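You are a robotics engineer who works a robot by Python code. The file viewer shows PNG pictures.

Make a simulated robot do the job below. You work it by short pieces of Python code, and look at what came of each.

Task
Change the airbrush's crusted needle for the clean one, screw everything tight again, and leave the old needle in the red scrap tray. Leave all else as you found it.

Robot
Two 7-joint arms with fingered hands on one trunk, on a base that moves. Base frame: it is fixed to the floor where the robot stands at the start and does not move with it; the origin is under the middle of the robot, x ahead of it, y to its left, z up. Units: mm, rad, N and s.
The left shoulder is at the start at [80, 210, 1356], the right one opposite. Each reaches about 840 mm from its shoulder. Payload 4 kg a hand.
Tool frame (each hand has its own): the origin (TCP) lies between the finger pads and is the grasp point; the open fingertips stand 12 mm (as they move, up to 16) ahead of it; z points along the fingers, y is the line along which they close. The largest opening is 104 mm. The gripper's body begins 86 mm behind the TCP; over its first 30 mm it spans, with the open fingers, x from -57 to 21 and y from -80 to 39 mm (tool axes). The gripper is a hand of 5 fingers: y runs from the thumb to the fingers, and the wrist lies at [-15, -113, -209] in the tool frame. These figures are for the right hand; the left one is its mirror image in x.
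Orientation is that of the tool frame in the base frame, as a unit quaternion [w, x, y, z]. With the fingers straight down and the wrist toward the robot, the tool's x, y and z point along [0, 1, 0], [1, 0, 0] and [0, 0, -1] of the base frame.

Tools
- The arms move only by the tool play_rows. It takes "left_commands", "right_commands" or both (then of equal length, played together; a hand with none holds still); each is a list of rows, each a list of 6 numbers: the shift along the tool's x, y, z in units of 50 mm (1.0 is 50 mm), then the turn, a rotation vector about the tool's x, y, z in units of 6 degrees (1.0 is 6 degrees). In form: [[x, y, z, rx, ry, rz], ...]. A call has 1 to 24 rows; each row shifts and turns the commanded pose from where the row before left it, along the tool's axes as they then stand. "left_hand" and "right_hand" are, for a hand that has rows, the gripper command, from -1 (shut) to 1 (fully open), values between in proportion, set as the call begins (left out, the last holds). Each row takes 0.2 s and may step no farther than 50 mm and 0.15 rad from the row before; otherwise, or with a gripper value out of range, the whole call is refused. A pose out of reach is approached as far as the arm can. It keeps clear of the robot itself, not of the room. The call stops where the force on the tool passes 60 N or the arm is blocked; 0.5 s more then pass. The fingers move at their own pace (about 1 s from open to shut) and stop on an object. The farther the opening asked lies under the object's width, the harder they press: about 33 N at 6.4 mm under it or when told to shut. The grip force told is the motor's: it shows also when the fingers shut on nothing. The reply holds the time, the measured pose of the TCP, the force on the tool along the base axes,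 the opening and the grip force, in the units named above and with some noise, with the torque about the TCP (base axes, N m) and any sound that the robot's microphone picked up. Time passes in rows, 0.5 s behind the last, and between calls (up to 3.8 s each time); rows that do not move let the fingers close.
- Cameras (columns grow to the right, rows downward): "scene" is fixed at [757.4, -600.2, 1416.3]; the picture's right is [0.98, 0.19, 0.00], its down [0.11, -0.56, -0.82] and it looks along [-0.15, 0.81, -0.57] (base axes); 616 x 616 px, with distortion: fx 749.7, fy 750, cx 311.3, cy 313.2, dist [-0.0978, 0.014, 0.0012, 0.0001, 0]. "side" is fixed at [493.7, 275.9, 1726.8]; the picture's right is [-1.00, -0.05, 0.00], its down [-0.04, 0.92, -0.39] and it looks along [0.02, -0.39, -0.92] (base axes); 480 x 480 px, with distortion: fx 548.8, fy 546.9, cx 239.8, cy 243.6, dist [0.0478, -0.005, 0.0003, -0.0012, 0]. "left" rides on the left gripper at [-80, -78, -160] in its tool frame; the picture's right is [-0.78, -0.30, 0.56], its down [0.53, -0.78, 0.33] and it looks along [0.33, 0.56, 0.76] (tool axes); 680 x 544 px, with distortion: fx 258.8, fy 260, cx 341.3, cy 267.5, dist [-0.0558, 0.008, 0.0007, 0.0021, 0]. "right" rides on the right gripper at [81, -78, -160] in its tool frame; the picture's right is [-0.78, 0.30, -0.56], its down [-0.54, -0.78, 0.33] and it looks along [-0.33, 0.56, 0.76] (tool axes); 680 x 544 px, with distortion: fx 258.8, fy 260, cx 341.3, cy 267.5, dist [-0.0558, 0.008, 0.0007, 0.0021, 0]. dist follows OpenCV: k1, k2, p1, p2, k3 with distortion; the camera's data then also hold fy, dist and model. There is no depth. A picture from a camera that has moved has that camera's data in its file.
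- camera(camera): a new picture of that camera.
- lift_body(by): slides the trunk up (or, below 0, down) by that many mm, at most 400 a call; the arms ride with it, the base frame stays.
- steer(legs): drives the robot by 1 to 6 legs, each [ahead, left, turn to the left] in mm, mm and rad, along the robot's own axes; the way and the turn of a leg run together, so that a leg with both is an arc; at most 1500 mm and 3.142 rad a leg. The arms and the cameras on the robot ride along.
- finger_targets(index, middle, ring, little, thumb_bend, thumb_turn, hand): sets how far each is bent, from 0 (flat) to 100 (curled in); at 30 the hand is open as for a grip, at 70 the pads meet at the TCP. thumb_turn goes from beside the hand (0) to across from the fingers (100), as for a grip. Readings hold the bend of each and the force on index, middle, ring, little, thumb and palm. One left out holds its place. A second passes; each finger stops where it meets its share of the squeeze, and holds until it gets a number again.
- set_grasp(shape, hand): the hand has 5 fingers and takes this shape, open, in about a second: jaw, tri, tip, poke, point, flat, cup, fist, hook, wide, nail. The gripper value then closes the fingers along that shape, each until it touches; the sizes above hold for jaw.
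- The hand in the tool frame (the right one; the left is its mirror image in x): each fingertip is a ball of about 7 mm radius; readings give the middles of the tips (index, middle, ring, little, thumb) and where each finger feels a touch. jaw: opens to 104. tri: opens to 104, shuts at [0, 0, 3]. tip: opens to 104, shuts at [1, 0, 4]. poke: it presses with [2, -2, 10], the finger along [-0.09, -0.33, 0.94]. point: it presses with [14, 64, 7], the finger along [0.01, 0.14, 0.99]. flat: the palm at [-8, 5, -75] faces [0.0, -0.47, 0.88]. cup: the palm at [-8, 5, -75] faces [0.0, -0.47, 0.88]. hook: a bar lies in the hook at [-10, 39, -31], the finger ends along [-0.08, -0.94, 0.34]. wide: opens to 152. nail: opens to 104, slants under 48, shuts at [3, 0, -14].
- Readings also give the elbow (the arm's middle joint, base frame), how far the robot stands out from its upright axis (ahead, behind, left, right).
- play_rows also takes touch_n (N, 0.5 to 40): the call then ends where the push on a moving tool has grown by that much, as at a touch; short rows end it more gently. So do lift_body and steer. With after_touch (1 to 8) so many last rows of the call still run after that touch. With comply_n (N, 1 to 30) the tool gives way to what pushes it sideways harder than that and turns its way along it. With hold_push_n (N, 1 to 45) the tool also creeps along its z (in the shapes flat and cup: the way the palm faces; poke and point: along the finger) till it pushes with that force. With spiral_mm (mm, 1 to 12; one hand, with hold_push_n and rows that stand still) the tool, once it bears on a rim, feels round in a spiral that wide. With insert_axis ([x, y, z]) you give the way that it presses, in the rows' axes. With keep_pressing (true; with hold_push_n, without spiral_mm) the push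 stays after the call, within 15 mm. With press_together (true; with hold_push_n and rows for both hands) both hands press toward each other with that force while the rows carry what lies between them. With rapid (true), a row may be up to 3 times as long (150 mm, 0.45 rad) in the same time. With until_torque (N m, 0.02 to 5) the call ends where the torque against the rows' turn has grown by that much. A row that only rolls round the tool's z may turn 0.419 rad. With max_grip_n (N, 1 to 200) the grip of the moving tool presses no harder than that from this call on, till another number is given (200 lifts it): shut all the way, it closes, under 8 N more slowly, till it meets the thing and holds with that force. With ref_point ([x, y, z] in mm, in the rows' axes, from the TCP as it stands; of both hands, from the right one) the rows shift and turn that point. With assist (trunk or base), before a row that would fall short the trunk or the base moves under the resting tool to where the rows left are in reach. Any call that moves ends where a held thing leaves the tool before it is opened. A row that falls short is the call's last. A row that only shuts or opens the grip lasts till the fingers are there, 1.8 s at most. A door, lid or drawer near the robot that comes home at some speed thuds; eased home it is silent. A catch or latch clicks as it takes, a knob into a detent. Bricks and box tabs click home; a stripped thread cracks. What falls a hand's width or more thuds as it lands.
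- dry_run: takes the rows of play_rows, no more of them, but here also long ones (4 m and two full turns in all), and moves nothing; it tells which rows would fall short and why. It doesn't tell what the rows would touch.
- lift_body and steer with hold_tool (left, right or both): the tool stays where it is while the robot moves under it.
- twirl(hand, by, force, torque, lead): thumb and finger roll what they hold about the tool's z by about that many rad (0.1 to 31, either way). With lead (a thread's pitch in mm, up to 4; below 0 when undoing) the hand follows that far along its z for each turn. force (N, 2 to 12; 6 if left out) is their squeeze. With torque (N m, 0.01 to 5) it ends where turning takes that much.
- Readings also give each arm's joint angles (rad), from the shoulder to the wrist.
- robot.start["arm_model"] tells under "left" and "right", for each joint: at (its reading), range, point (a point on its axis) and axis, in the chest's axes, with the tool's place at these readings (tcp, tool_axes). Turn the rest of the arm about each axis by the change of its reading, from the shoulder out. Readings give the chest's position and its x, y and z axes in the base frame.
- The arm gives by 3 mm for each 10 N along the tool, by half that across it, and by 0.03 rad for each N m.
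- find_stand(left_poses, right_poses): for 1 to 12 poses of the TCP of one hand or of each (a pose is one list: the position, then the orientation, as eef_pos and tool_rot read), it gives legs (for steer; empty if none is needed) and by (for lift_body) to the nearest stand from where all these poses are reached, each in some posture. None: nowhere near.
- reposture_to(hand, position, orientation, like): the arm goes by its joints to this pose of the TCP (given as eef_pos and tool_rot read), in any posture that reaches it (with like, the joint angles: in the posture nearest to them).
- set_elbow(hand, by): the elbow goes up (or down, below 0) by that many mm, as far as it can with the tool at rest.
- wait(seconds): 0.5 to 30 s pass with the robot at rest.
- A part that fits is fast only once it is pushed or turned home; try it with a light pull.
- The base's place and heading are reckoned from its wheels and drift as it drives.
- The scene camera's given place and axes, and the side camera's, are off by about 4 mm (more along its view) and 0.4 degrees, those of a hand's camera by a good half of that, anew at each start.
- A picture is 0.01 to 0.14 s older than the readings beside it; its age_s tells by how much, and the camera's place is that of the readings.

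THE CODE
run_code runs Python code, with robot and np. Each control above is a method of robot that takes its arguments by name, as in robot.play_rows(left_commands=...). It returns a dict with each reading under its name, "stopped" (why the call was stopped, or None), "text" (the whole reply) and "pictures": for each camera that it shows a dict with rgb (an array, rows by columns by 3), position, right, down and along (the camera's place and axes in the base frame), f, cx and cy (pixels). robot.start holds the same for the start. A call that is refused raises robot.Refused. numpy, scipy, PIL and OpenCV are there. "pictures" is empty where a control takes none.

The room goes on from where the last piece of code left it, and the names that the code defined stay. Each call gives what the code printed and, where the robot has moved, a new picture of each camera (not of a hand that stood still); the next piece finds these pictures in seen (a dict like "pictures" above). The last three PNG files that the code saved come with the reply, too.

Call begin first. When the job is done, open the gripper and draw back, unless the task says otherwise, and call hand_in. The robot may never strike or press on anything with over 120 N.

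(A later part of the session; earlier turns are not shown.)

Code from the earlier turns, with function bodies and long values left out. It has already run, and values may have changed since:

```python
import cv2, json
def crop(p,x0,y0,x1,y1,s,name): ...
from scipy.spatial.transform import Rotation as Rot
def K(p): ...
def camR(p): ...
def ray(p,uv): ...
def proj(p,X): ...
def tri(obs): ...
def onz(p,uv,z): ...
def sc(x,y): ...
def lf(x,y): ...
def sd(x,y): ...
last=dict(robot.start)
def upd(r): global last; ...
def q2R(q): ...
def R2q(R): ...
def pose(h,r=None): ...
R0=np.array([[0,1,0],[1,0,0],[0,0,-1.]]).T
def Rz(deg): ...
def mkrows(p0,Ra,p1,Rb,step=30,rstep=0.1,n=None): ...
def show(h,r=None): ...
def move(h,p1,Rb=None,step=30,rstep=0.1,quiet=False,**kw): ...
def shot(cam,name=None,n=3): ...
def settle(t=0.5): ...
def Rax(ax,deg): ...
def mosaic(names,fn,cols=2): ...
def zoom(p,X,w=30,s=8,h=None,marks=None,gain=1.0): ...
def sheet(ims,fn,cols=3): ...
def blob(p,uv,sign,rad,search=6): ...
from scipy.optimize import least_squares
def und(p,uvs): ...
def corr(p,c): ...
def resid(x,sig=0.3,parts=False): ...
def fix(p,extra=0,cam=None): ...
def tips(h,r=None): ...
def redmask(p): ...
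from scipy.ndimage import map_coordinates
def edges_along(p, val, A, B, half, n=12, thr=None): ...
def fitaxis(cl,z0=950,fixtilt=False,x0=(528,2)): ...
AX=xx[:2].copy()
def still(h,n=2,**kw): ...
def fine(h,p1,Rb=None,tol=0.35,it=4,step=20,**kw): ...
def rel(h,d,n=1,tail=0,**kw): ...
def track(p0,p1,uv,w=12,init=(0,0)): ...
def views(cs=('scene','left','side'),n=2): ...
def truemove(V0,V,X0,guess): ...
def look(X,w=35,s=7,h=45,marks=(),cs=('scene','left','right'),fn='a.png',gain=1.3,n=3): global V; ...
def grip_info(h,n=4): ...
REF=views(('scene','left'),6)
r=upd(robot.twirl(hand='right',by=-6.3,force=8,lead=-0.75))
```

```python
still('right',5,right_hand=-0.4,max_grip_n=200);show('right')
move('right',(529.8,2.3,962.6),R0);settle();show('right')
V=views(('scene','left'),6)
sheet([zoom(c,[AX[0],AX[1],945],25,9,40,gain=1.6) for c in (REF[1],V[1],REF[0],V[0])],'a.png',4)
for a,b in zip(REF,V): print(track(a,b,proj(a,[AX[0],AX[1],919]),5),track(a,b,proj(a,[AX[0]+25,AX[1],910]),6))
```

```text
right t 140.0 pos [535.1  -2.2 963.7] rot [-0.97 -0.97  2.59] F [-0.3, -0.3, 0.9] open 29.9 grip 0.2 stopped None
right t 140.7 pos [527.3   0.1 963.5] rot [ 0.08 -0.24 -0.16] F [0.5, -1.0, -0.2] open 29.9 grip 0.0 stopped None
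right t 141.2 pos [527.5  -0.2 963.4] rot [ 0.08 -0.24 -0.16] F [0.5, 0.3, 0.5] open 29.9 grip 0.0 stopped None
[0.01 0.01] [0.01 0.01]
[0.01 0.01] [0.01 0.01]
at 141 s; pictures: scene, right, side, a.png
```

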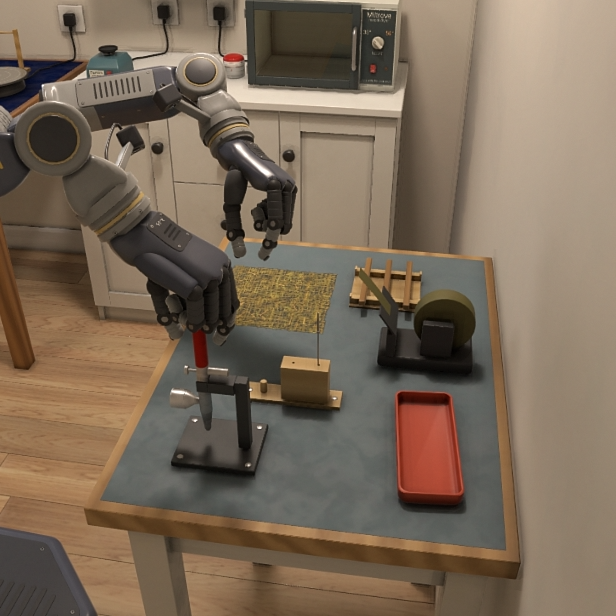

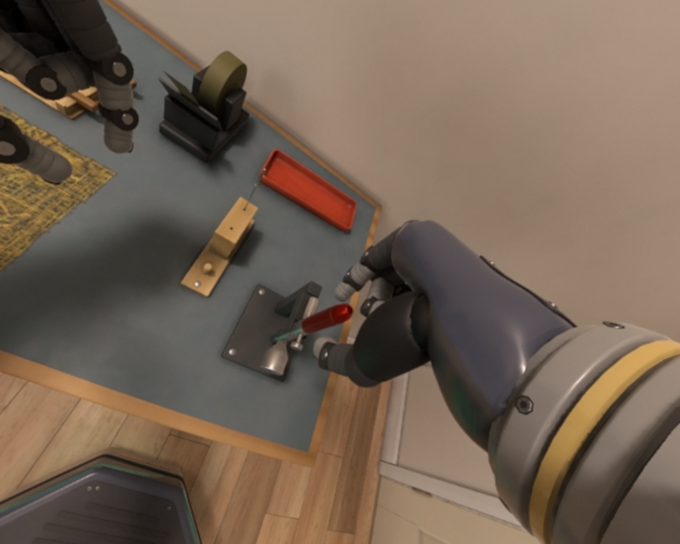

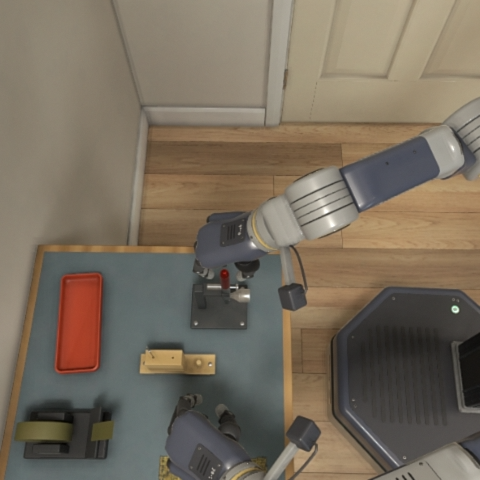

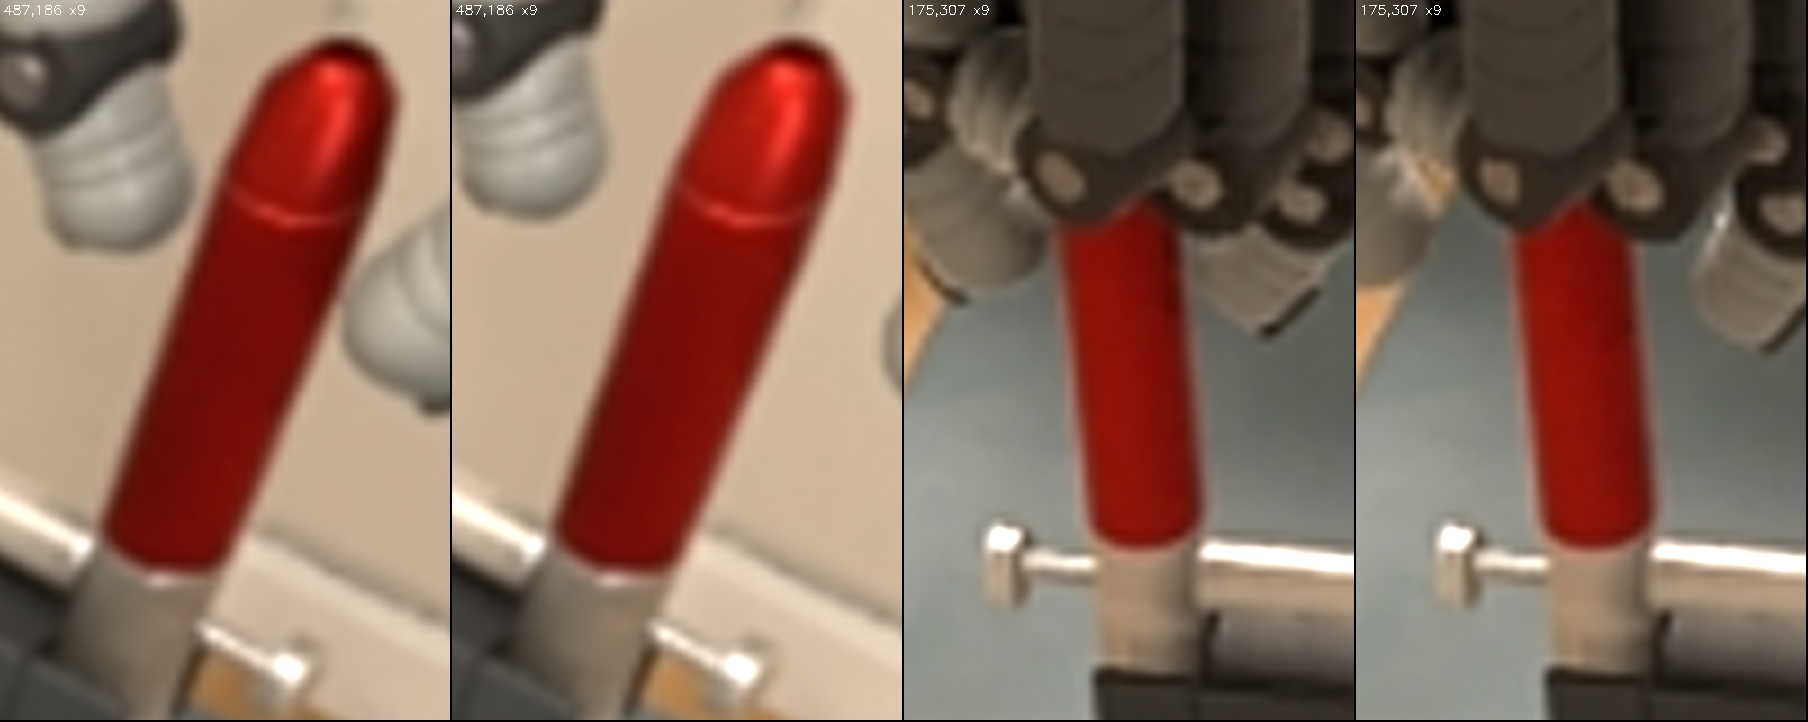

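```python
from scipy.ndimage import spline_filter
def track(p0,p1,uv,w=12,init=(0,0),ch=None):
    g0,g1=[(p['rgbf'].mean(2) if ch is None else p['rgbf']@np.array(ch,float)).astype(np.float64) for p in (p0,p1)]
    g0,g1=[spline_filter(cv2.GaussianBlur(g,(0,0),.6),3) for g in (g0,g1)]
    yy,xx=np.mgrid[-w:w+1,-w:w+1];wt=np.exp(-(xx**2+yy**2)/(2*(w*.6)**2))
    a=map_coordinates(g0,[yy+uv[1],xx+uv[0]],order=3,prefilter=False)
    def f(x): return ((map_coordinates(g1,[yy+uv[1]+x[1]-10,xx+uv[0]+x[0]-10],order=3,prefilter=False)*x[2]+x[3]-a)*wt).ravel()
    s=least_squares(f,[init[0]+10,init[1]+10,1,0],x_scale=[1,1,.1,10]);return s.x[:2]-10
for a,b in zip(REF,V): print(track(a,b,proj(a,[AX[0],AX[1],919]),5,ch=(1,-1,0)),track(a,b,proj(a,[AX[0]+25,AX[1],910]),6), proj(a,[AX[0],AX[1],920])-proj(a,[AX[0],AX[1],919]))
V0=views(('scene','left'));X0=tips('right')[4]+[-3,0,14];p0=pose('right')[0];cum=np.zeros(3)
for d in [(.5,0,0),(.5,0,0),(.5,0,0),(.5,0,0),(0,.5,0),(0,.5,0),(0,.5,0),(0,.5,0),(0,0,-.5),(0,0,-.5)]:
    rel('right',d,tail=2);cum+=d; g=pose('right')[0]-p0
    print(d,'cum',cum,'read',g.round(1),'true',truemove(V0[:2],views(('scene','left')),X0,cum).round(2))
```

```text
[-0.04 -0.  ] [ 0. -0.] [-0.07 -0.73]
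[ 0.01 -0.01] [0.02 0.03] [ 0.27 -0.71]
(0.5, 0, 0) cum [0.5 0.  0. ] read [0. 0. 0.] true [0.01 0.04 0.02]
(0.5, 0, 0) cum [1. 0. 0.] read [1.5 2.4 0.3] true [0.13 0.43 0.07]
(0.5, 0, 0) cum [1.5 0.  0. ] read [2.7 2.6 0. ] true [ 1.52  0.54 -0.07]
(0.5, 0, 0) cum [2. 0. 0.] read [ 4.   2.4 -2.2] true [ 2.54  1.17 -0.75]
(0, 0.5, 0) cum [2.  0.5 0. ] read [ 4.1  1.9 -1.8] true [ 2.62  0.98 -0.49]
(0, 0.5, 0) cum [2. 1. 0.] read [ 4.3  3.1 -2.2] true [ 2.97  1.67 -1.01]
(0, 0.5, 0) cum [2.  1.5 0. ] read [ 4.3  3.2 -2.1] true [ 3.07  1.94 -1.2 ]
(0, 0.5, 0) cum [2. 2. 0.] read [ 4.3  4.5 -0.8] true [ 2.5   3.23 -1.25]
(0, 0, -0.5) cum [ 2.   2.  -0.5] read [ 3.2  4.7 -2. ] true [ 1.63  3.21 -1.96]
(0, 0, -0.5) cum [ 2.  2. -1.] read [ 3.4  5.1 -1.6] true [ 1.93  3.18 -1.31]
at 149 s; pictures: scene, right, side
```

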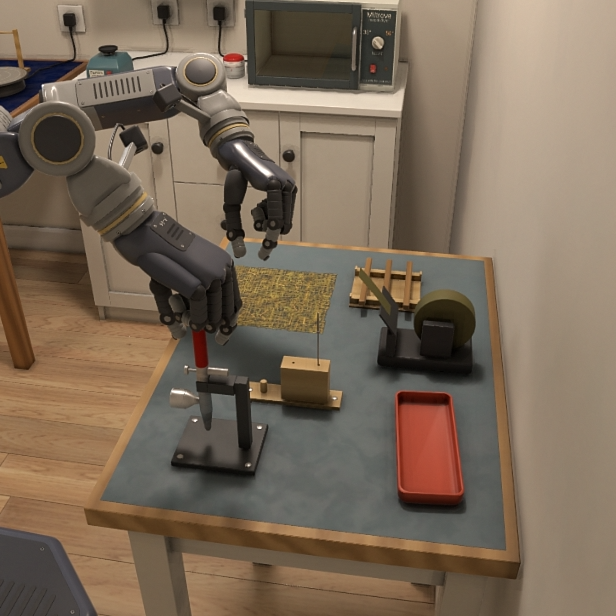

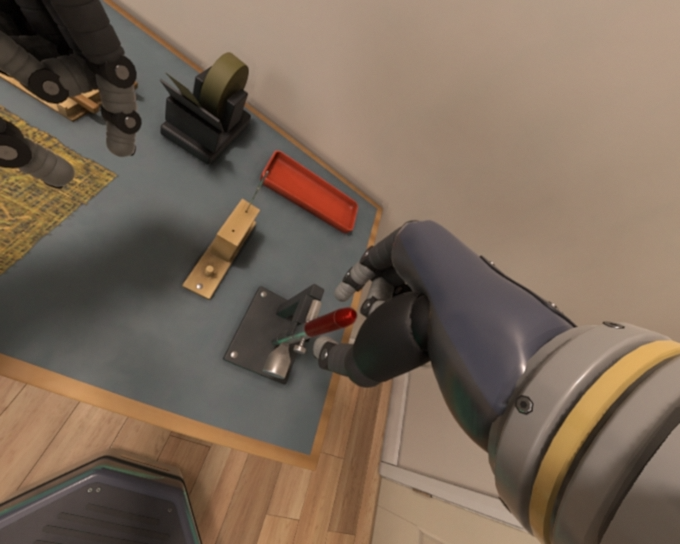

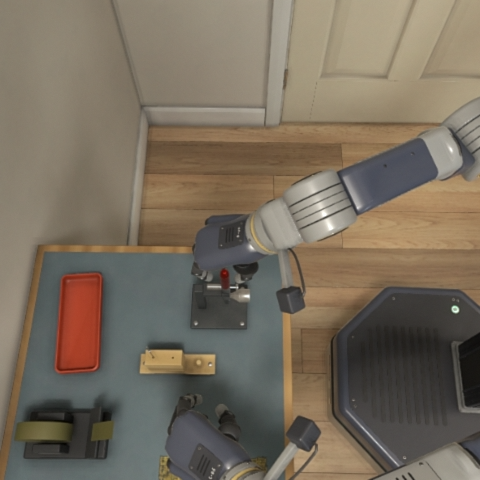

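```python
rel('right',(-1.3,-1.4,1),tail=2);show('right')
still('right',8,right_hand=-1,max_grip_n=8);grip_info('right',2)
still('right',6,right_hand=-1,max_grip_n=200);grip_info('right',2)
def turn(h,ang,n=1,tail=0,dz=0,**kw):
    return upd(robot.play_rows(**{h+'_commands':[[0,0,dz/n/50,0,0,float(np.degrees(ang)/6/n)]]*n+[[0]*6]*tail},**kw))
def tq(h,n=4):
    T=[];F_=[]
    for i in range(n):
        r=settle(.5);T.append(r[h+'_torque']);F_.append(r[h+'_mean force'])
    return np.mean(T,0).round(3),np.mean(F_,0).round(2)
def rise():
    V=views(('scene','left'),2)
    return [round(float((track(a,b,proj(a,[AX[0],AX[1],919]),5,ch=(1,-1,0))-track(a,b,proj(a,[AX[0]+25,AX[1],910]),6))[1]/-.72),2) for a,b in zip(REF,V)]
np.set_printoptions(precision=3)
print(tq('right'))
for i in range(5):
    r=turn('right',-0.1,2);print(tq('right'),pose('right')[0],r['right_opening'],r['right_finger forces'],r.get('right_touch'),r['stopped'],[l for l in r['text'].split('\n') if 'sound' in l or 'hear' in l])
print(rise())
```

```text
right t 149.5 pos [529.8   3.9 962.1] rot [ 0.08 -0.24 -0.16] F [-0.7, -0.9, 0.5] open 29.9 grip 0.1 stopped None
right pos [529.4   3.2 963. ] F [2.03 1.43 0.14] open 9.3 ff [8.0, 0.0, 0.0, 0.0, 5.8, 0.1] tips [[1.5, 11.2, 4.0], [1.0, -12.5, 2.6]] touch [[-1.4, 5.7, 4.0], None, None, None, [-0.9, -7.6, 2.6]]
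right pos [529.4   6.8 963.2] F [ 1.48  4.62 -0.02] open 6.2 ff [28.4, 0.0, 0.0, 0.0, 26.9, 0.0] tips [[1.6, 9.3, 3.5], [1.0, -10.8, 2.3]] touch [[-0.4, 6.3, 4.2], None, None, None, [-1.0, -6.3, 2.1]]
(array([ 0.008, -0.078,  0.   ]), array([ 1.41,  4.48, -0.1 ]))
(array([ 0.018, -0.035, -0.04 ]), array([ 1.56,  4.28, -0.2 ])) [529.2   6.6 963.1] 5.9 [28.7, 0.0, 0.0, 0.0, 26.9, 0.0] [[0.2, 5.5, 4.8], None, None, None, [0.0, -6.9, 2.2]] None []
(array([ 0.035, -0.05 , -0.05 ]), array([0.26, 5.87, 0.12])) [524.4  11.9 963.6] 6.0 [27.1, 0.0, 0.0, 0.1, 26.7, 0.1] [[-0.5, 5.9, 3.7], None, None, None, [0.6, -5.9, 2.6]] None []
(array([-0.002,  0.007, -0.1  ]), array([-8.16, 11.1 ,  0.12])) [524.5  11.6 963.4] 0.0 [0.1, 0.0, 0.0, 0.0, 0.1, 0.0] None None []
(array([-0.002,  0.04 , -0.1  ]), array([-8.74, 12.73,  0.24])) [524.   10.3 962.5] 0.0 [0.0, 0.0, 0.0, 0.1, 0.0, 0.0] None None []
(array([-0.022,  0.058, -0.082]), array([-9.96, 11.19,  0.65])) [523.   10.6 962.4] 0.0 [0.1, 0.0, 0.1, 0.0, 0.0, 0.1] None None []
[0.0, 0.52]
at 171 s; pictures: scene, right, side
```

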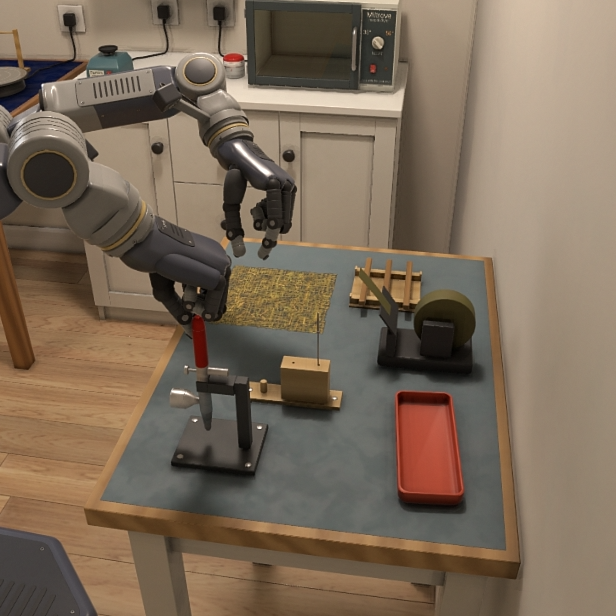

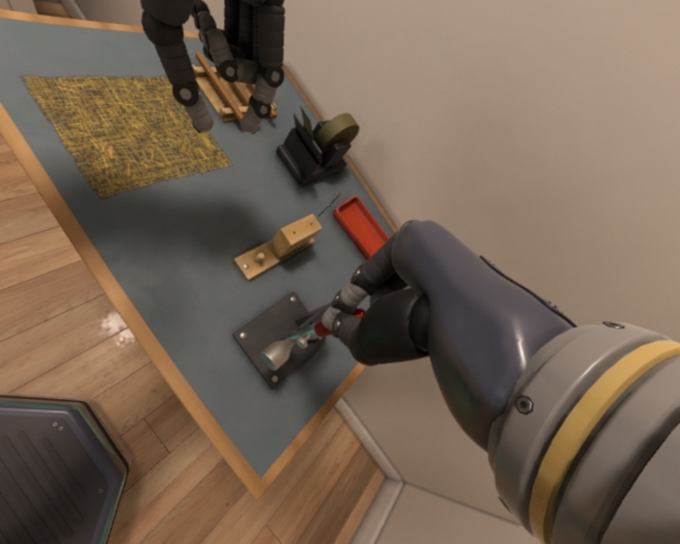

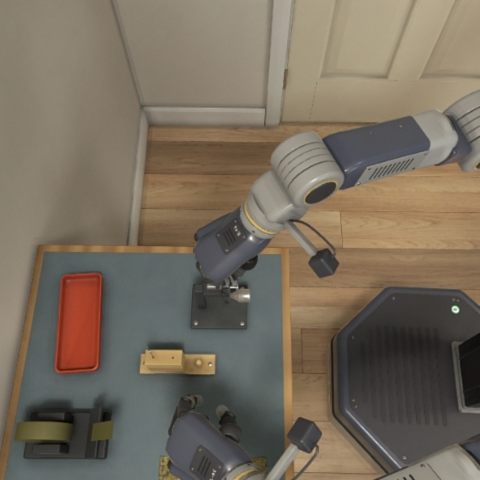

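```python
rel('right',(-3,4,0),n=2,tail=2);show('right')
still('right',5,right_hand=-0.4);show('right')
rel('right',(0,0,50),n=5,tail=1);show('right')
move('right',(529.8,2.3,1020),R0)
r=upd(robot.set_grasp(shape='tri',hand='right'))
for g in (-0.4,-0.6,-0.75,-0.85,-1):
    still('right',6,right_hand=g,max_grip_n=8);print(g,last['right_opening'],last['right_grasp_force'],last['right_fingertips'])
V=look([AX[0],AX[1],975],h=75,marks=[[AX[0],AX[1],z] for z in (920,959,985)],s=6);print(rise())
```

```text
right t 172.4 pos [521.8  11.3 961.4] rot [ 0.    0.16 28.76] F [-7.3, 4.7, -0.9] open 0.0 grip 33.4 stopped None
right t 175.0 pos [522.5  10.8 961.8] rot [ 0.08  0.25 28.82] F [-0.4, -0.3, 0.4] open 31.0 grip 0.1 stopped None
right t 176.4 pos [ 525.1    6.9 1014.2] rot [ 0.08 -0.25 28.15] F [0.3, 0.9, -0.3] open 31.0 grip 0.0 stopped None
right t 177.9 pos [ 530.8    1.9 1019.1] rot [-0.24  0.08  0.32] F [0.6, -0.1, -0.4] open 31.0 grip 0.1 stopped None
-0.4 31.4 0.1 [[9.5, 22.7, 4.6], [-9.5, 22.2, 4.1], [-24.8, -7.5, -54.6], [-35.7, -7.8, -62.3], [-0.4, -24.0, 2.1]]
-0.6 19.8 0.0 [[7.2, 18.0, 4.3], [-9.2, 17.1, 3.6], [-24.8, -7.5, -54.6], [-37.3, -7.4, -62.4], [0.0, -17.5, 2.6]]
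-0.75 11.8 0.0 [[8.6, 13.3, 3.7], [-9.0, 14.2, 3.6], [-24.8, -7.5, -54.6], [-35.9, -7.8, -61.9], [-0.1, -13.9, 2.2]]
-0.85 8.6 0.0 [[9.1, 11.2, 3.4], [-8.8, 10.9, 4.2], [-24.8, -7.5, -54.6], [-36.8, -7.9, -61.7], [-0.2, -12.1, 2.9]]
-1 0.0 7.5 [[8.6, 2.9, 4.2], [-9.2, 4.1, 2.7], [-25.0, -6.0, -63.7], [-36.3, -7.2, -69.8], [-0.2, -3.3, 2.1]]
[-0.0, 0.01]
at 189 s; pictures: scene, right, side, a.png
```

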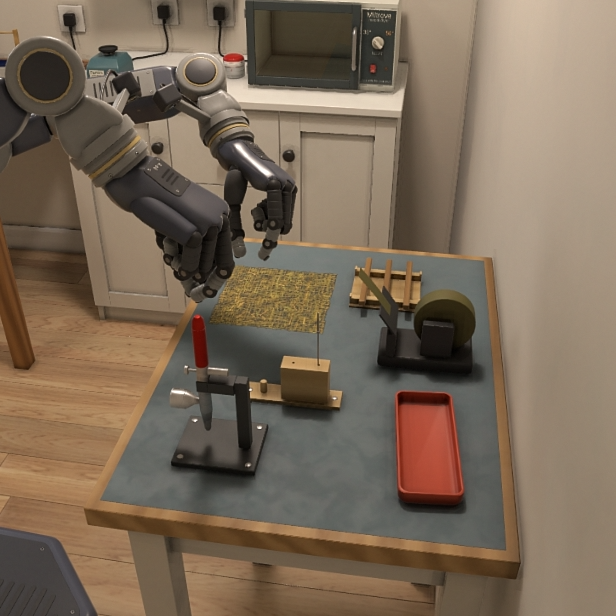

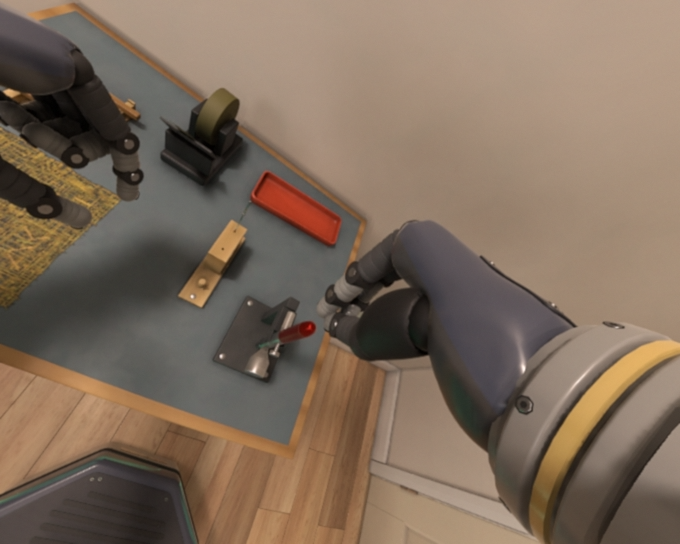

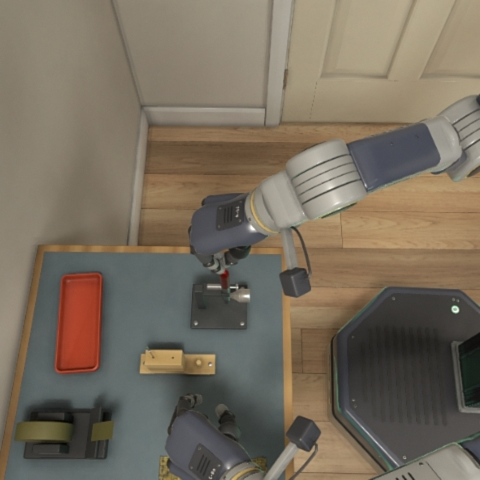

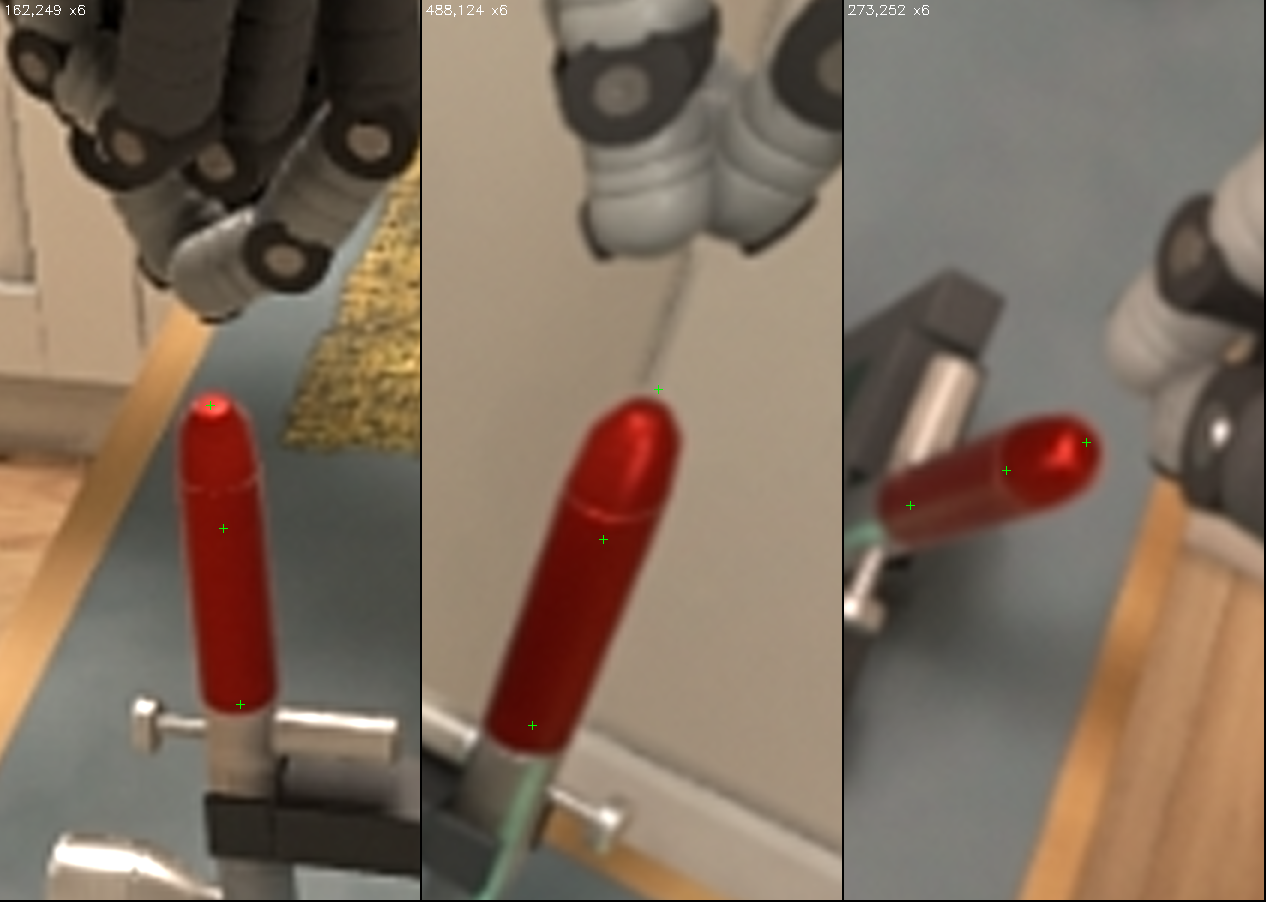

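```python
still('right',6,right_hand=-0.5,max_grip_n=200)
move('right',(527.3,1.8,963),R0,step=8,touch_n=4);settle();show('right')
still('right',10,right_hand=-1,max_grip_n=8);grip_info('right',2)
still('right',6,right_hand=-1,max_grip_n=20);grip_info('right',2)
print(last['right_fingertips'])
V=look([AX[0],AX[1],950],marks=[[AX[0],AX[1],z] for z in (920,959,985)]);
```

```text
right t 193.5 pos [525.6   2.  962.7] rot [-0.08  0.08  0.  ] F [0.2, -0.1, 0.0] open 24.8 grip 0.0 stopped None
right t 194.0 pos [525.7   2.5 963. ] rot [-0.08  0.08 -0.16] F [0.4, 0.5, -0.4] open 24.8 grip 0.0 stopped None
right pos [526.3   2.2 961.7] F [ 1.99 -0.14  0.21] open 4.8 ff [6.6, 4.6, 0.0, 0.0, 6.2, 0.0] tips [[9.6, 11.2, 5.3], [0.0, -10.5, 3.1]] touch [[6.4, 8.1, 5.2], [-3.9, 8.4, 4.6], None, None, [0.2, -4.9, 2.4]]
right pos [527.1   4.4 962. ] F [-0.83   0.395  0.125] open 4.7 ff [10.1, 9.3, 0.0, 0.0, 12.2, 0.1] tips [[10.0, 9.0, 3.8], [-0.4, -9.6, 2.6]] touch [[5.5, 8.2, 4.1], [-4.6, 7.0, 5.8], None, None, [-0.2, -4.3, 2.0]]
[[10.0, 9.0, 3.8], [-8.8, 9.7, 3.1], [-24.4, -3.5, -65.4], [-37.4, -5.5, -70.2], [-0.4, -9.6, 2.6]]
at 200 s; pictures: scene, right, side, a.png
```

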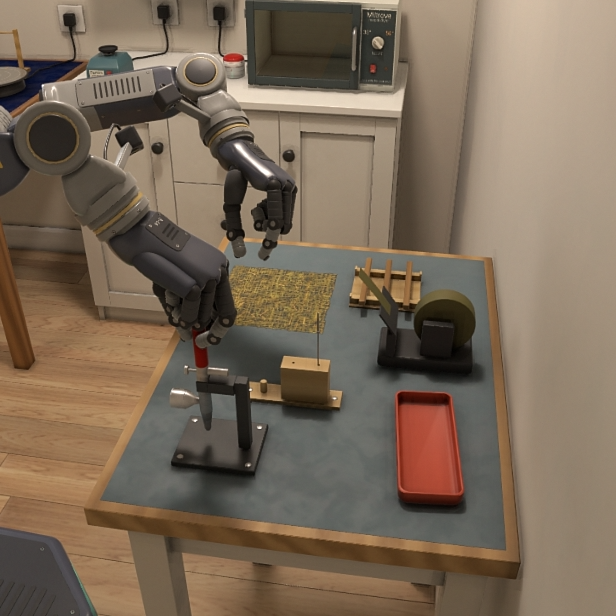

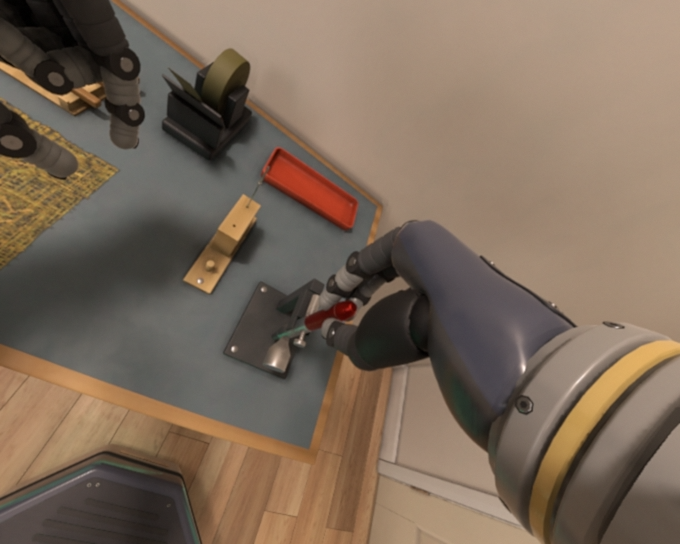

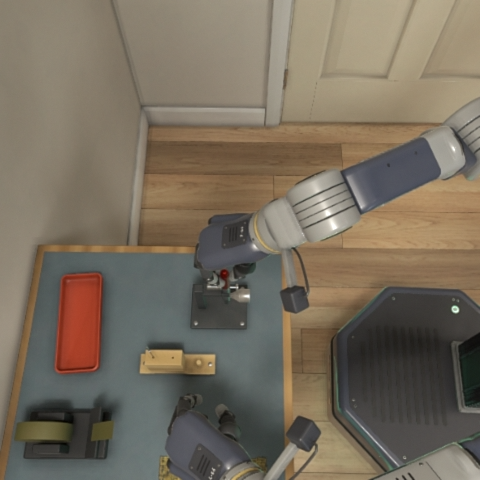

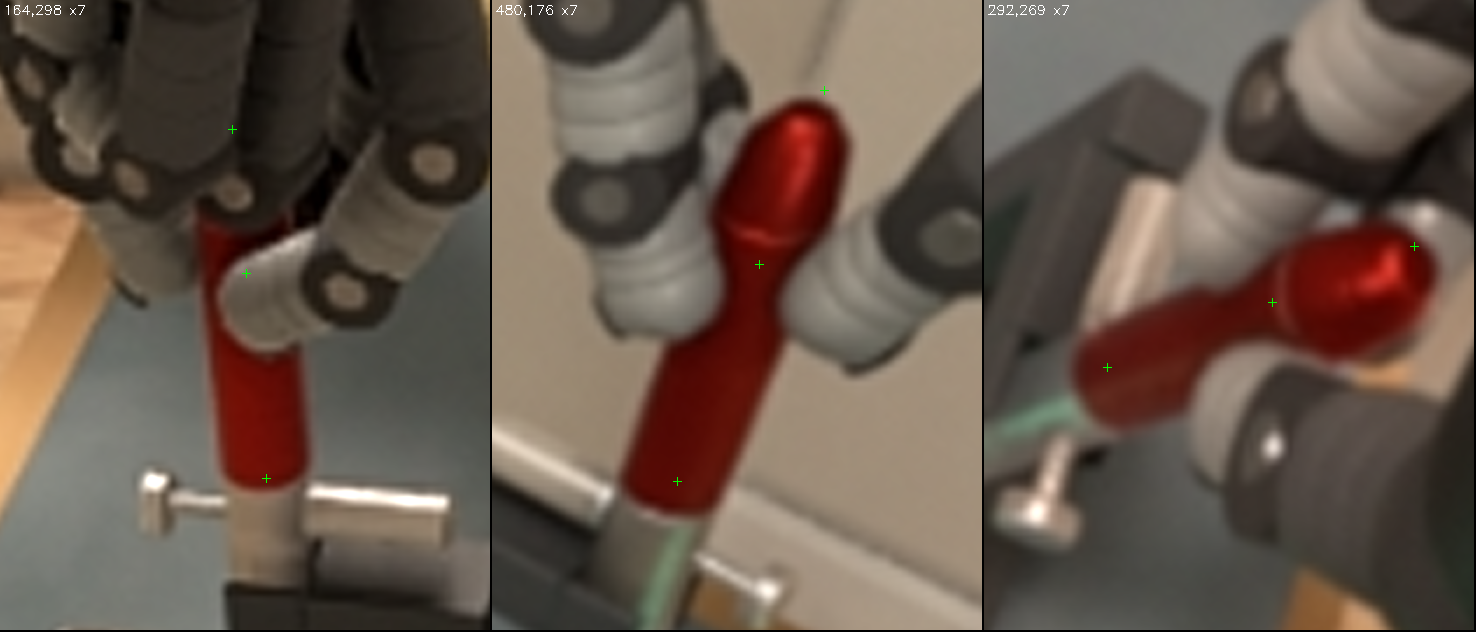

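```python
def extra(r): return [l for l in r['text'].split('\n') if not l.startswith(('left','right','time','trunk','robot x','stands','chest'))]
still('right',4,right_hand=-1,max_grip_n=35);grip_info('right',1)
print(tq('right'))
for i in range(6):
    r=turn('right',-0.1,2,ref_point=[0.3,2,0]);T,F_=tq('right');print(T,F_,pose('right')[0],r['right_opening'],r['right_finger forces'],r['stopped'],extra(r))
    if np.linalg.norm(F_)>9 or r['right_finger forces'][4]<3: break
print(rise())
```

```text
right pos [519.5   3.4 961.1] F [-16.84   0.09   0.72] open 0.0 ff [34.0, 50.7, 0.1, 0.0, 0.1, 0.0] tips [[4.9, -7.3, -1.1], [-2.2, -1.0, -0.2]] touch [[5.4, 7.5, -16.6], [-7.0, 6.4, -2.5], None, None, None]
(array([-0.192, -0.098,  0.   ]), array([-16.68,  -0.04,   0.97]))
[-0.082 -0.085 -0.042] [-17.01  -2.26   2.87] [519.    1.6 961.6] 0.0 [29.1, 5.4, 0.0, 0.1, 0.1, 0.0] None []
[0.11, 0.42]
at 207 s; pictures: scene, right, side
```

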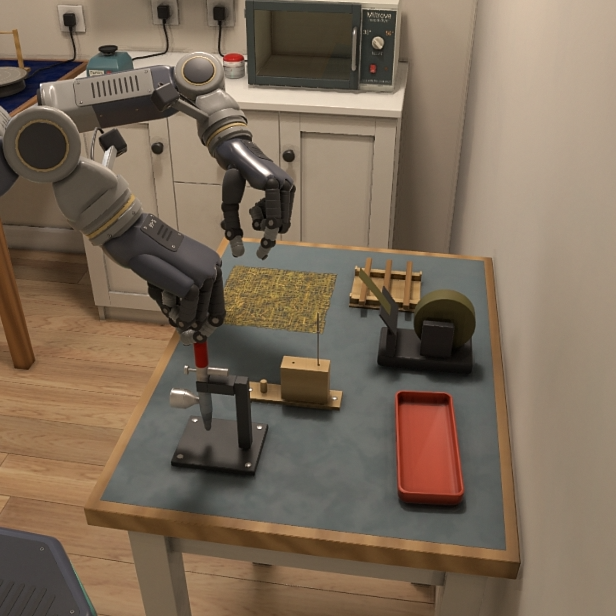

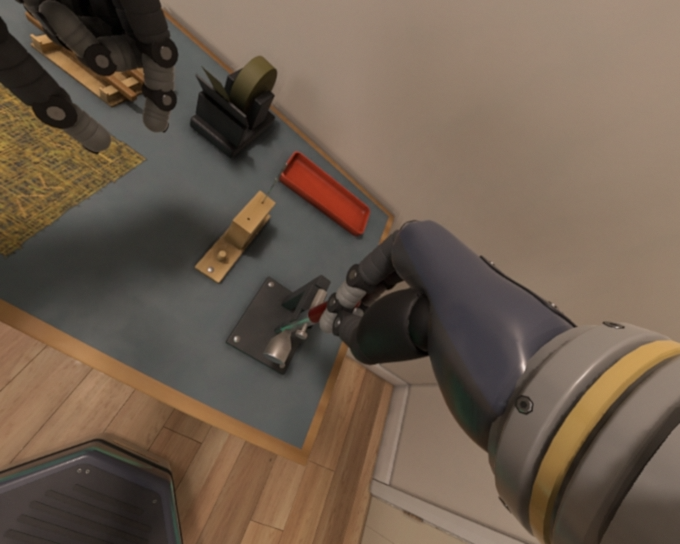

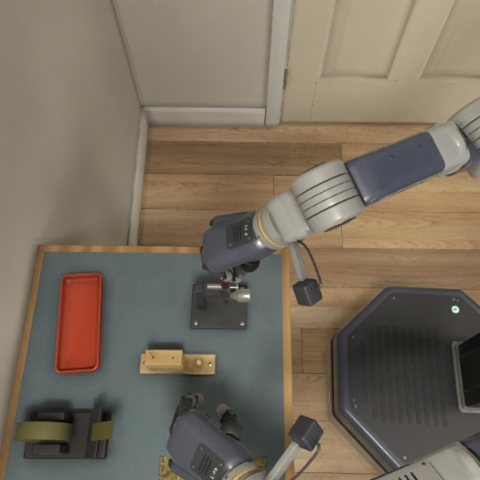

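```python
still('right',3,right_hand=-1,max_grip_n=4);grip_info('right',1)
rel('right',(-4,0,0),n=2,tail=2);grip_info('right',1)
for i in range(4):
    rel('right',(-1.5,0,10),n=3,tail=2);grip_info('right',1)
    if np.linalg.norm(last['right_mean force'])>25: break
print(rise())
V=look([AX[0],AX[1],970],marks=[[AX[0],AX[1],z] for z in (920,959,985)]);
```

```text
right pos [519.4   0.2 960.8] F [-18.02  -3.98   1.09] open 0.0 ff [30.3, 22.6, 0.0, 0.0, 0.1, 0.0] tips [[6.1, -7.0, -0.3], [-2.2, -1.9, 1.4]] touch [[5.7, 4.4, -9.9], [-5.9, 11.3, -4.5], None, None, None]
right pos [519.    0.1 960.9] F [-13.49  -3.55   2.47] open 0.0 ff [26.4, 19.8, 0.0, 0.0, 0.0, 0.0] tips [[5.9, -6.2, 0.3], [-2.2, -1.9, 1.4]] touch [[5.4, 4.3, -9.4], [-6.7, 12.2, -4.0], None, None, None]
right pos [517.   -0.3 966.1] F [-10.82  -4.13  -7.39] open 0.0 ff [16.8, 11.0, 0.0, 0.1, 0.1, 0.1] tips [[6.2, -5.8, -0.2], [-1.5, -2.1, -0.4]] touch [[4.7, 4.8, -8.8], [-5.1, 13.7, -3.0], None, None, None]
right pos [519.3  -0.2 980.5] F [-3.67 -3.19 -1.89] open 0.0 ff [0.0, 4.5, 0.0, 0.0, 0.0, 0.0] tips [[6.9, -2.9, 1.0], [-1.9, -2.0, 1.6]] touch [None, [-5.6, 5.8, 5.0], None, None, None]
right pos [519.8   0.7 987.5] F [ 0.37 -1.01  1.61] open 0.0 ff [0.0, 3.5, 0.0, 0.0, 0.0, 0.0] tips [[7.2, -1.5, 0.9], [-0.8, -1.2, 1.3]] touch [None, [-4.7, 5.6, 5.0], None, None, None]
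right pos [516.8   3.  996.8] F [0.07 0.   0.4 ] open 0.0 ff [0.0, 0.1, 0.0, 0.0, 0.0, 0.0] tips [[7.2, -1.5, 0.9], [-0.8, -1.2, 1.3]] touch None
[0.1, 0.4]
at 216 s; pictures: scene, right, side, a.png
```

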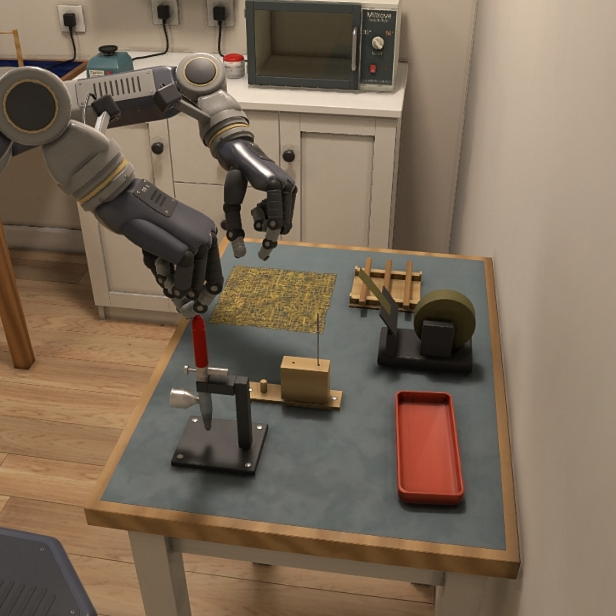

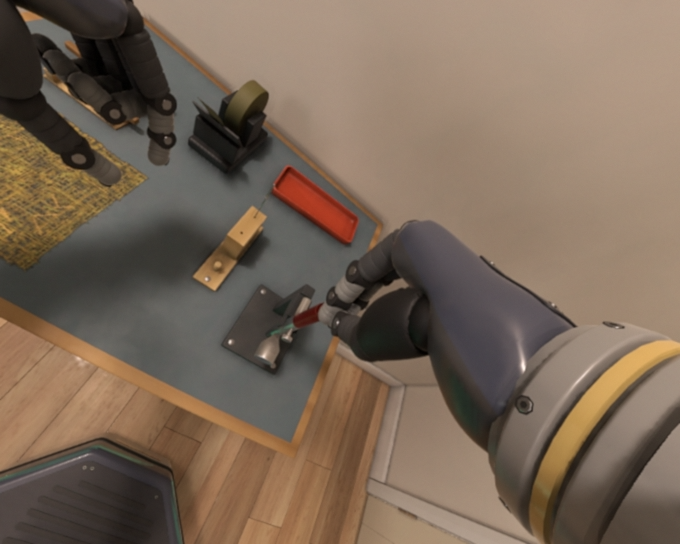

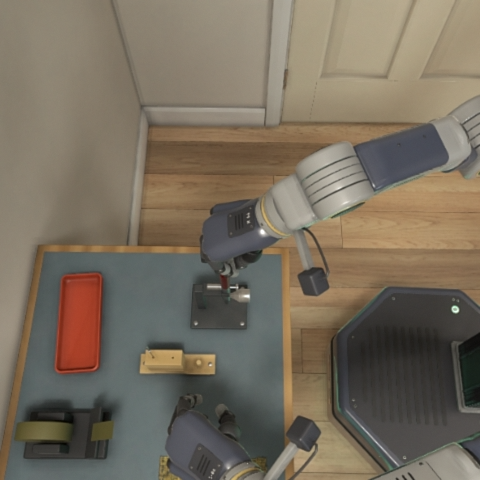

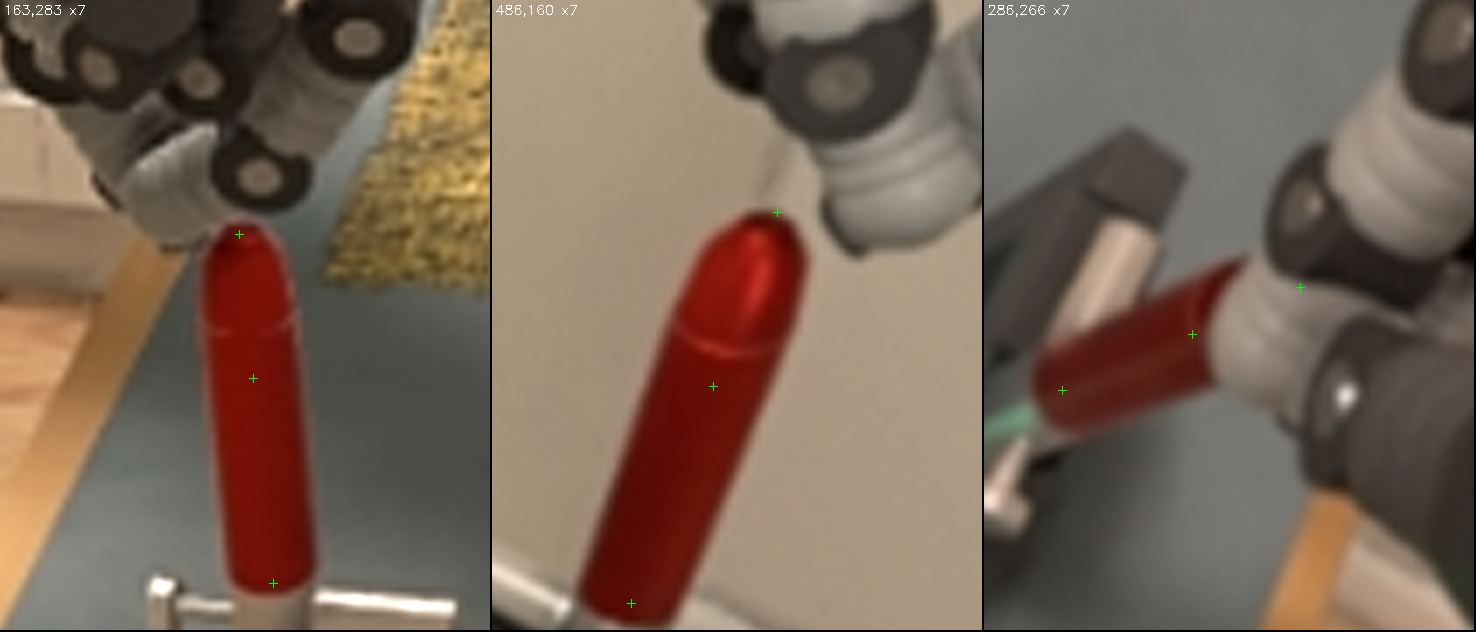

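```python
rel('right',(0,0,12),n=2);still('right',6,right_hand=-0.5,max_grip_n=200)
move('right',(527.0,2.5,1005),R0);settle();show('right')
move('right',(527.0,2.5,962),R0,step=8,touch_n=4);settle();show('right');print(rise())
still('right',10,right_hand=-1,max_grip_n=7);grip_info('right',1)
still('right',5,right_hand=-1,max_grip_n=14);grip_info('right',1)
print(tq('right'))
for i in range(8):
    r=turn('right',-0.1,2,ref_point=[0.3,2,0]);T,F_=tq('right',3);print(T,F_,pose('right')[0],r['right_opening'],r['right_finger forces'],r['stopped'],extra(r),rise())
    if np.linalg.norm(F_)>7 or r['right_finger forces'][4]<3: break
```

```text
right t 220.0 pos [ 526.3    2.5 1004.9] rot [ 0.08  0.08 -0.16] F [-0.7, 0.4, 0.4] open 25.3 grip 0.2 stopped None
right t 220.5 pos [ 526.1    2.1 1005.1] rot [0.08 0.08 0.  ] F [-0.1, -0.8, 0.0] open 25.3 grip 0.1 stopped None
right t 222.7 pos [529.4   3.8 961.8] rot [-0.08  0.08  0.  ] F [-0.1, -0.1, -0.7] open 25.3 grip 0.1 stopped None
right t 223.2 pos [529.4   3.8 961.9] rot [0.08 0.08 0.  ] F [0.3, 0.4, -0.3] open 25.3 grip 0.0 stopped None
[0.06, 0.25]
right pos [529.2   3.8 962.2] F [-1.38  0.04  0.45] open 1.1 ff [2.5, 4.0, 0.0, 0.0, 7.4, 0.0] tips [[9.1, 7.6, 4.5], [0.4, -11.4, 3.6]] touch [[5.4, 5.3, 4.2], [-4.6, 6.4, 3.8], None, None, [-0.4, -4.5, 3.6]]
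right pos [528.9   4.5 961.4] F [-2.44  0.04  0.21] open 1.7 ff [7.8, 8.4, 0.0, 0.0, 15.2, 0.1] tips [[7.9, 8.6, 3.1], [-0.4, -10.8, 4.0]] touch [[4.7, 5.3, 3.8], [-6.0, 6.3, 5.6], None, None, [0.4, -4.7, 4.0]]
(array([0.002, 0.025, 0.008]), array([-2.34,  0.74, -0.11]))
[-0.03   0.013 -0.03 ] [-3.74 -0.36  0.17] [528.1   2.4 962.7] 0.8 [6.5, 9.3, 0.0, 0.1, 16.0, 0.0] None [] [0.05, 0.27]
[-0.027 -0.027 -0.01 ] [-2.32 -0.31 -2.07] [527.8   2.6 962.9] 0.7 [6.3, 9.8, 0.0, 0.0, 15.4, 0.0] None [] [0.07, 0.23]
[ 0.003  0.003 -0.01 ] [-4.3  -0.1   0.04] [528.    2.2 962.8] 0.7 [7.1, 8.8, 0.0, 0.1, 15.4, 0.0] None [] [0.11, 0.41]
[ 0.02   0.003 -0.01 ] [-3.71  0.72 -1.39] [526.    1.6 962.9] 0.7 [7.2, 8.4, 0.0, 0.0, 15.1, 0.1] None [] [0.09, 0.31]
[ 0.013  0.003 -0.   ] [-5.28  0.45 -1.39] [526.3   1.5 963. ] 0.7 [7.1, 7.6, 0.0, 0.0, 16.0, 0.1] None [] [0.09, 0.64]
[ 0.007  0.    -0.01 ] [-4.65  0.24  0.38] [526.2   1.4 962.9] 0.7 [8.5, 8.5, 0.0, 0.0, 15.9, 0.0] None [] [0.12, 0.48]
[0.013 0.033 0.013] [-6.74 -0.35  0.7 ] [528.4   1.8 963. ] 0.6 [8.6, 8.1, 0.0, 0.0, 16.9, 0.0] None [] [0.12, 0.22]
[-0.017  0.017 -0.003] [-5.74 -0.48  0.08] [528.4   1.7 963.2] 0.5 [8.1, 7.2, 0.1, 0.0, 16.1, 0.0] None [] [0.18, 0.54]
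at 249 s; pictures: scene, right, side
```

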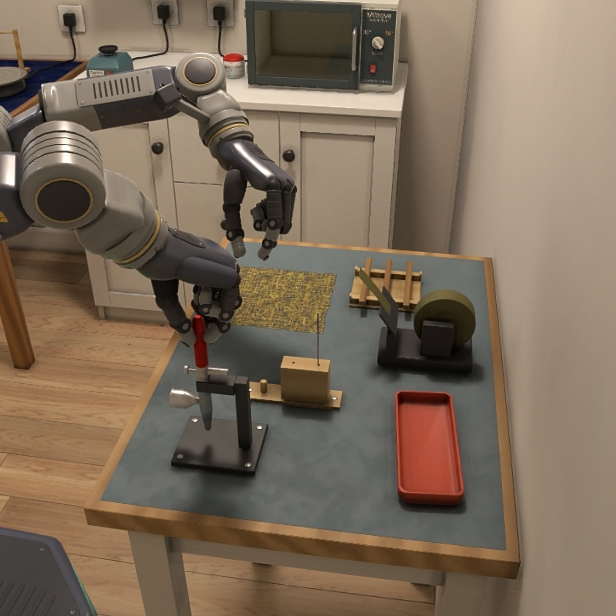

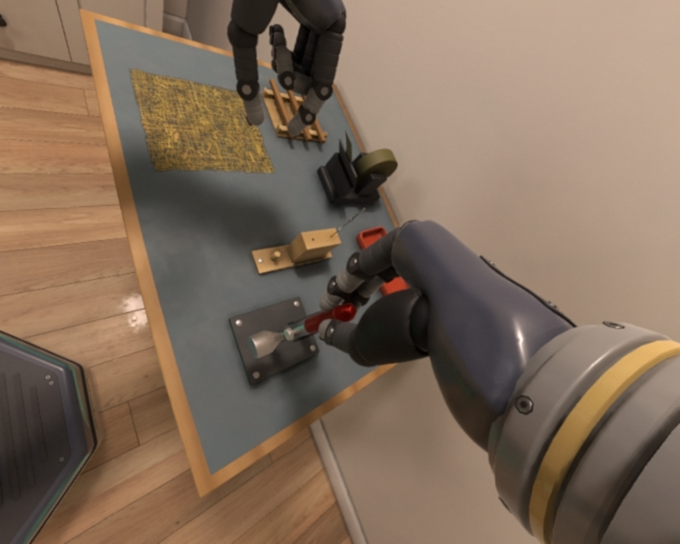

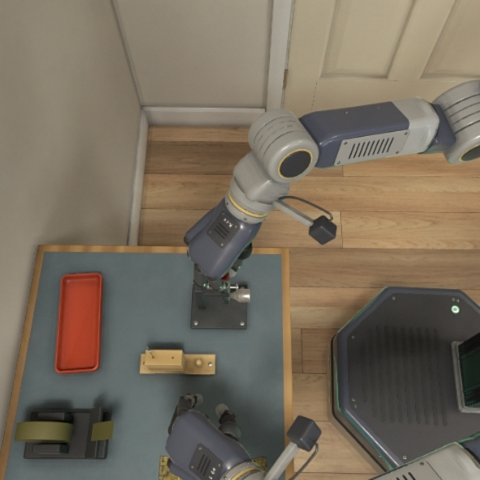

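```python
def yaw(h): return float(np.degrees(Rot.from_matrix(pose(h)[1]@R0.T).as_rotvec()[2]))
def Fm(h,t=.6): return np.array(settle(t)[h+'_mean force'])
def nullF(h,k=0.3,it=3,tol=1.0,z=False):
    for i in range(it):
        f=Fm(h); g=f*[1,1,1. if z else 0]
        if np.linalg.norm(g)<tol: break
        rel(h,np.clip(g*k,-2,2))
    return f
def rise(full=False):
    a=REF[0];b=fix(shot('scene',n=3))
    g=rise.g
    d=track(a,b,proj(a,[AX[0],AX[1],920]),4,init=(-.07*g,-.73*g),ch=(1,-1,0))[1]/-.73
    rise.g=d;return round(float(d),2)
rise.g=0.2
still('right',3,right_hand=-1,max_grip_n=8)
print(nullF('right'))
r=turn('right',-0.85,6,dz=-0.1,ref_point=[0.3,2,0]);print(yaw('right'),Fm('right'),pose('right')[0],r['stopped'],extra(r),rise(),r['right_joint angles'])
```

```text
[-0.41  0.87  0.5 ]
94.47110046655934 [-2.31 -0.06  0.04] [528.8   1.2 963.2] None [] 0.29 [-0.059, 0.742, -0.302, 0.967, 0.826, -1.52, -1.321]
at 255 s; pictures: scene, right, side
```

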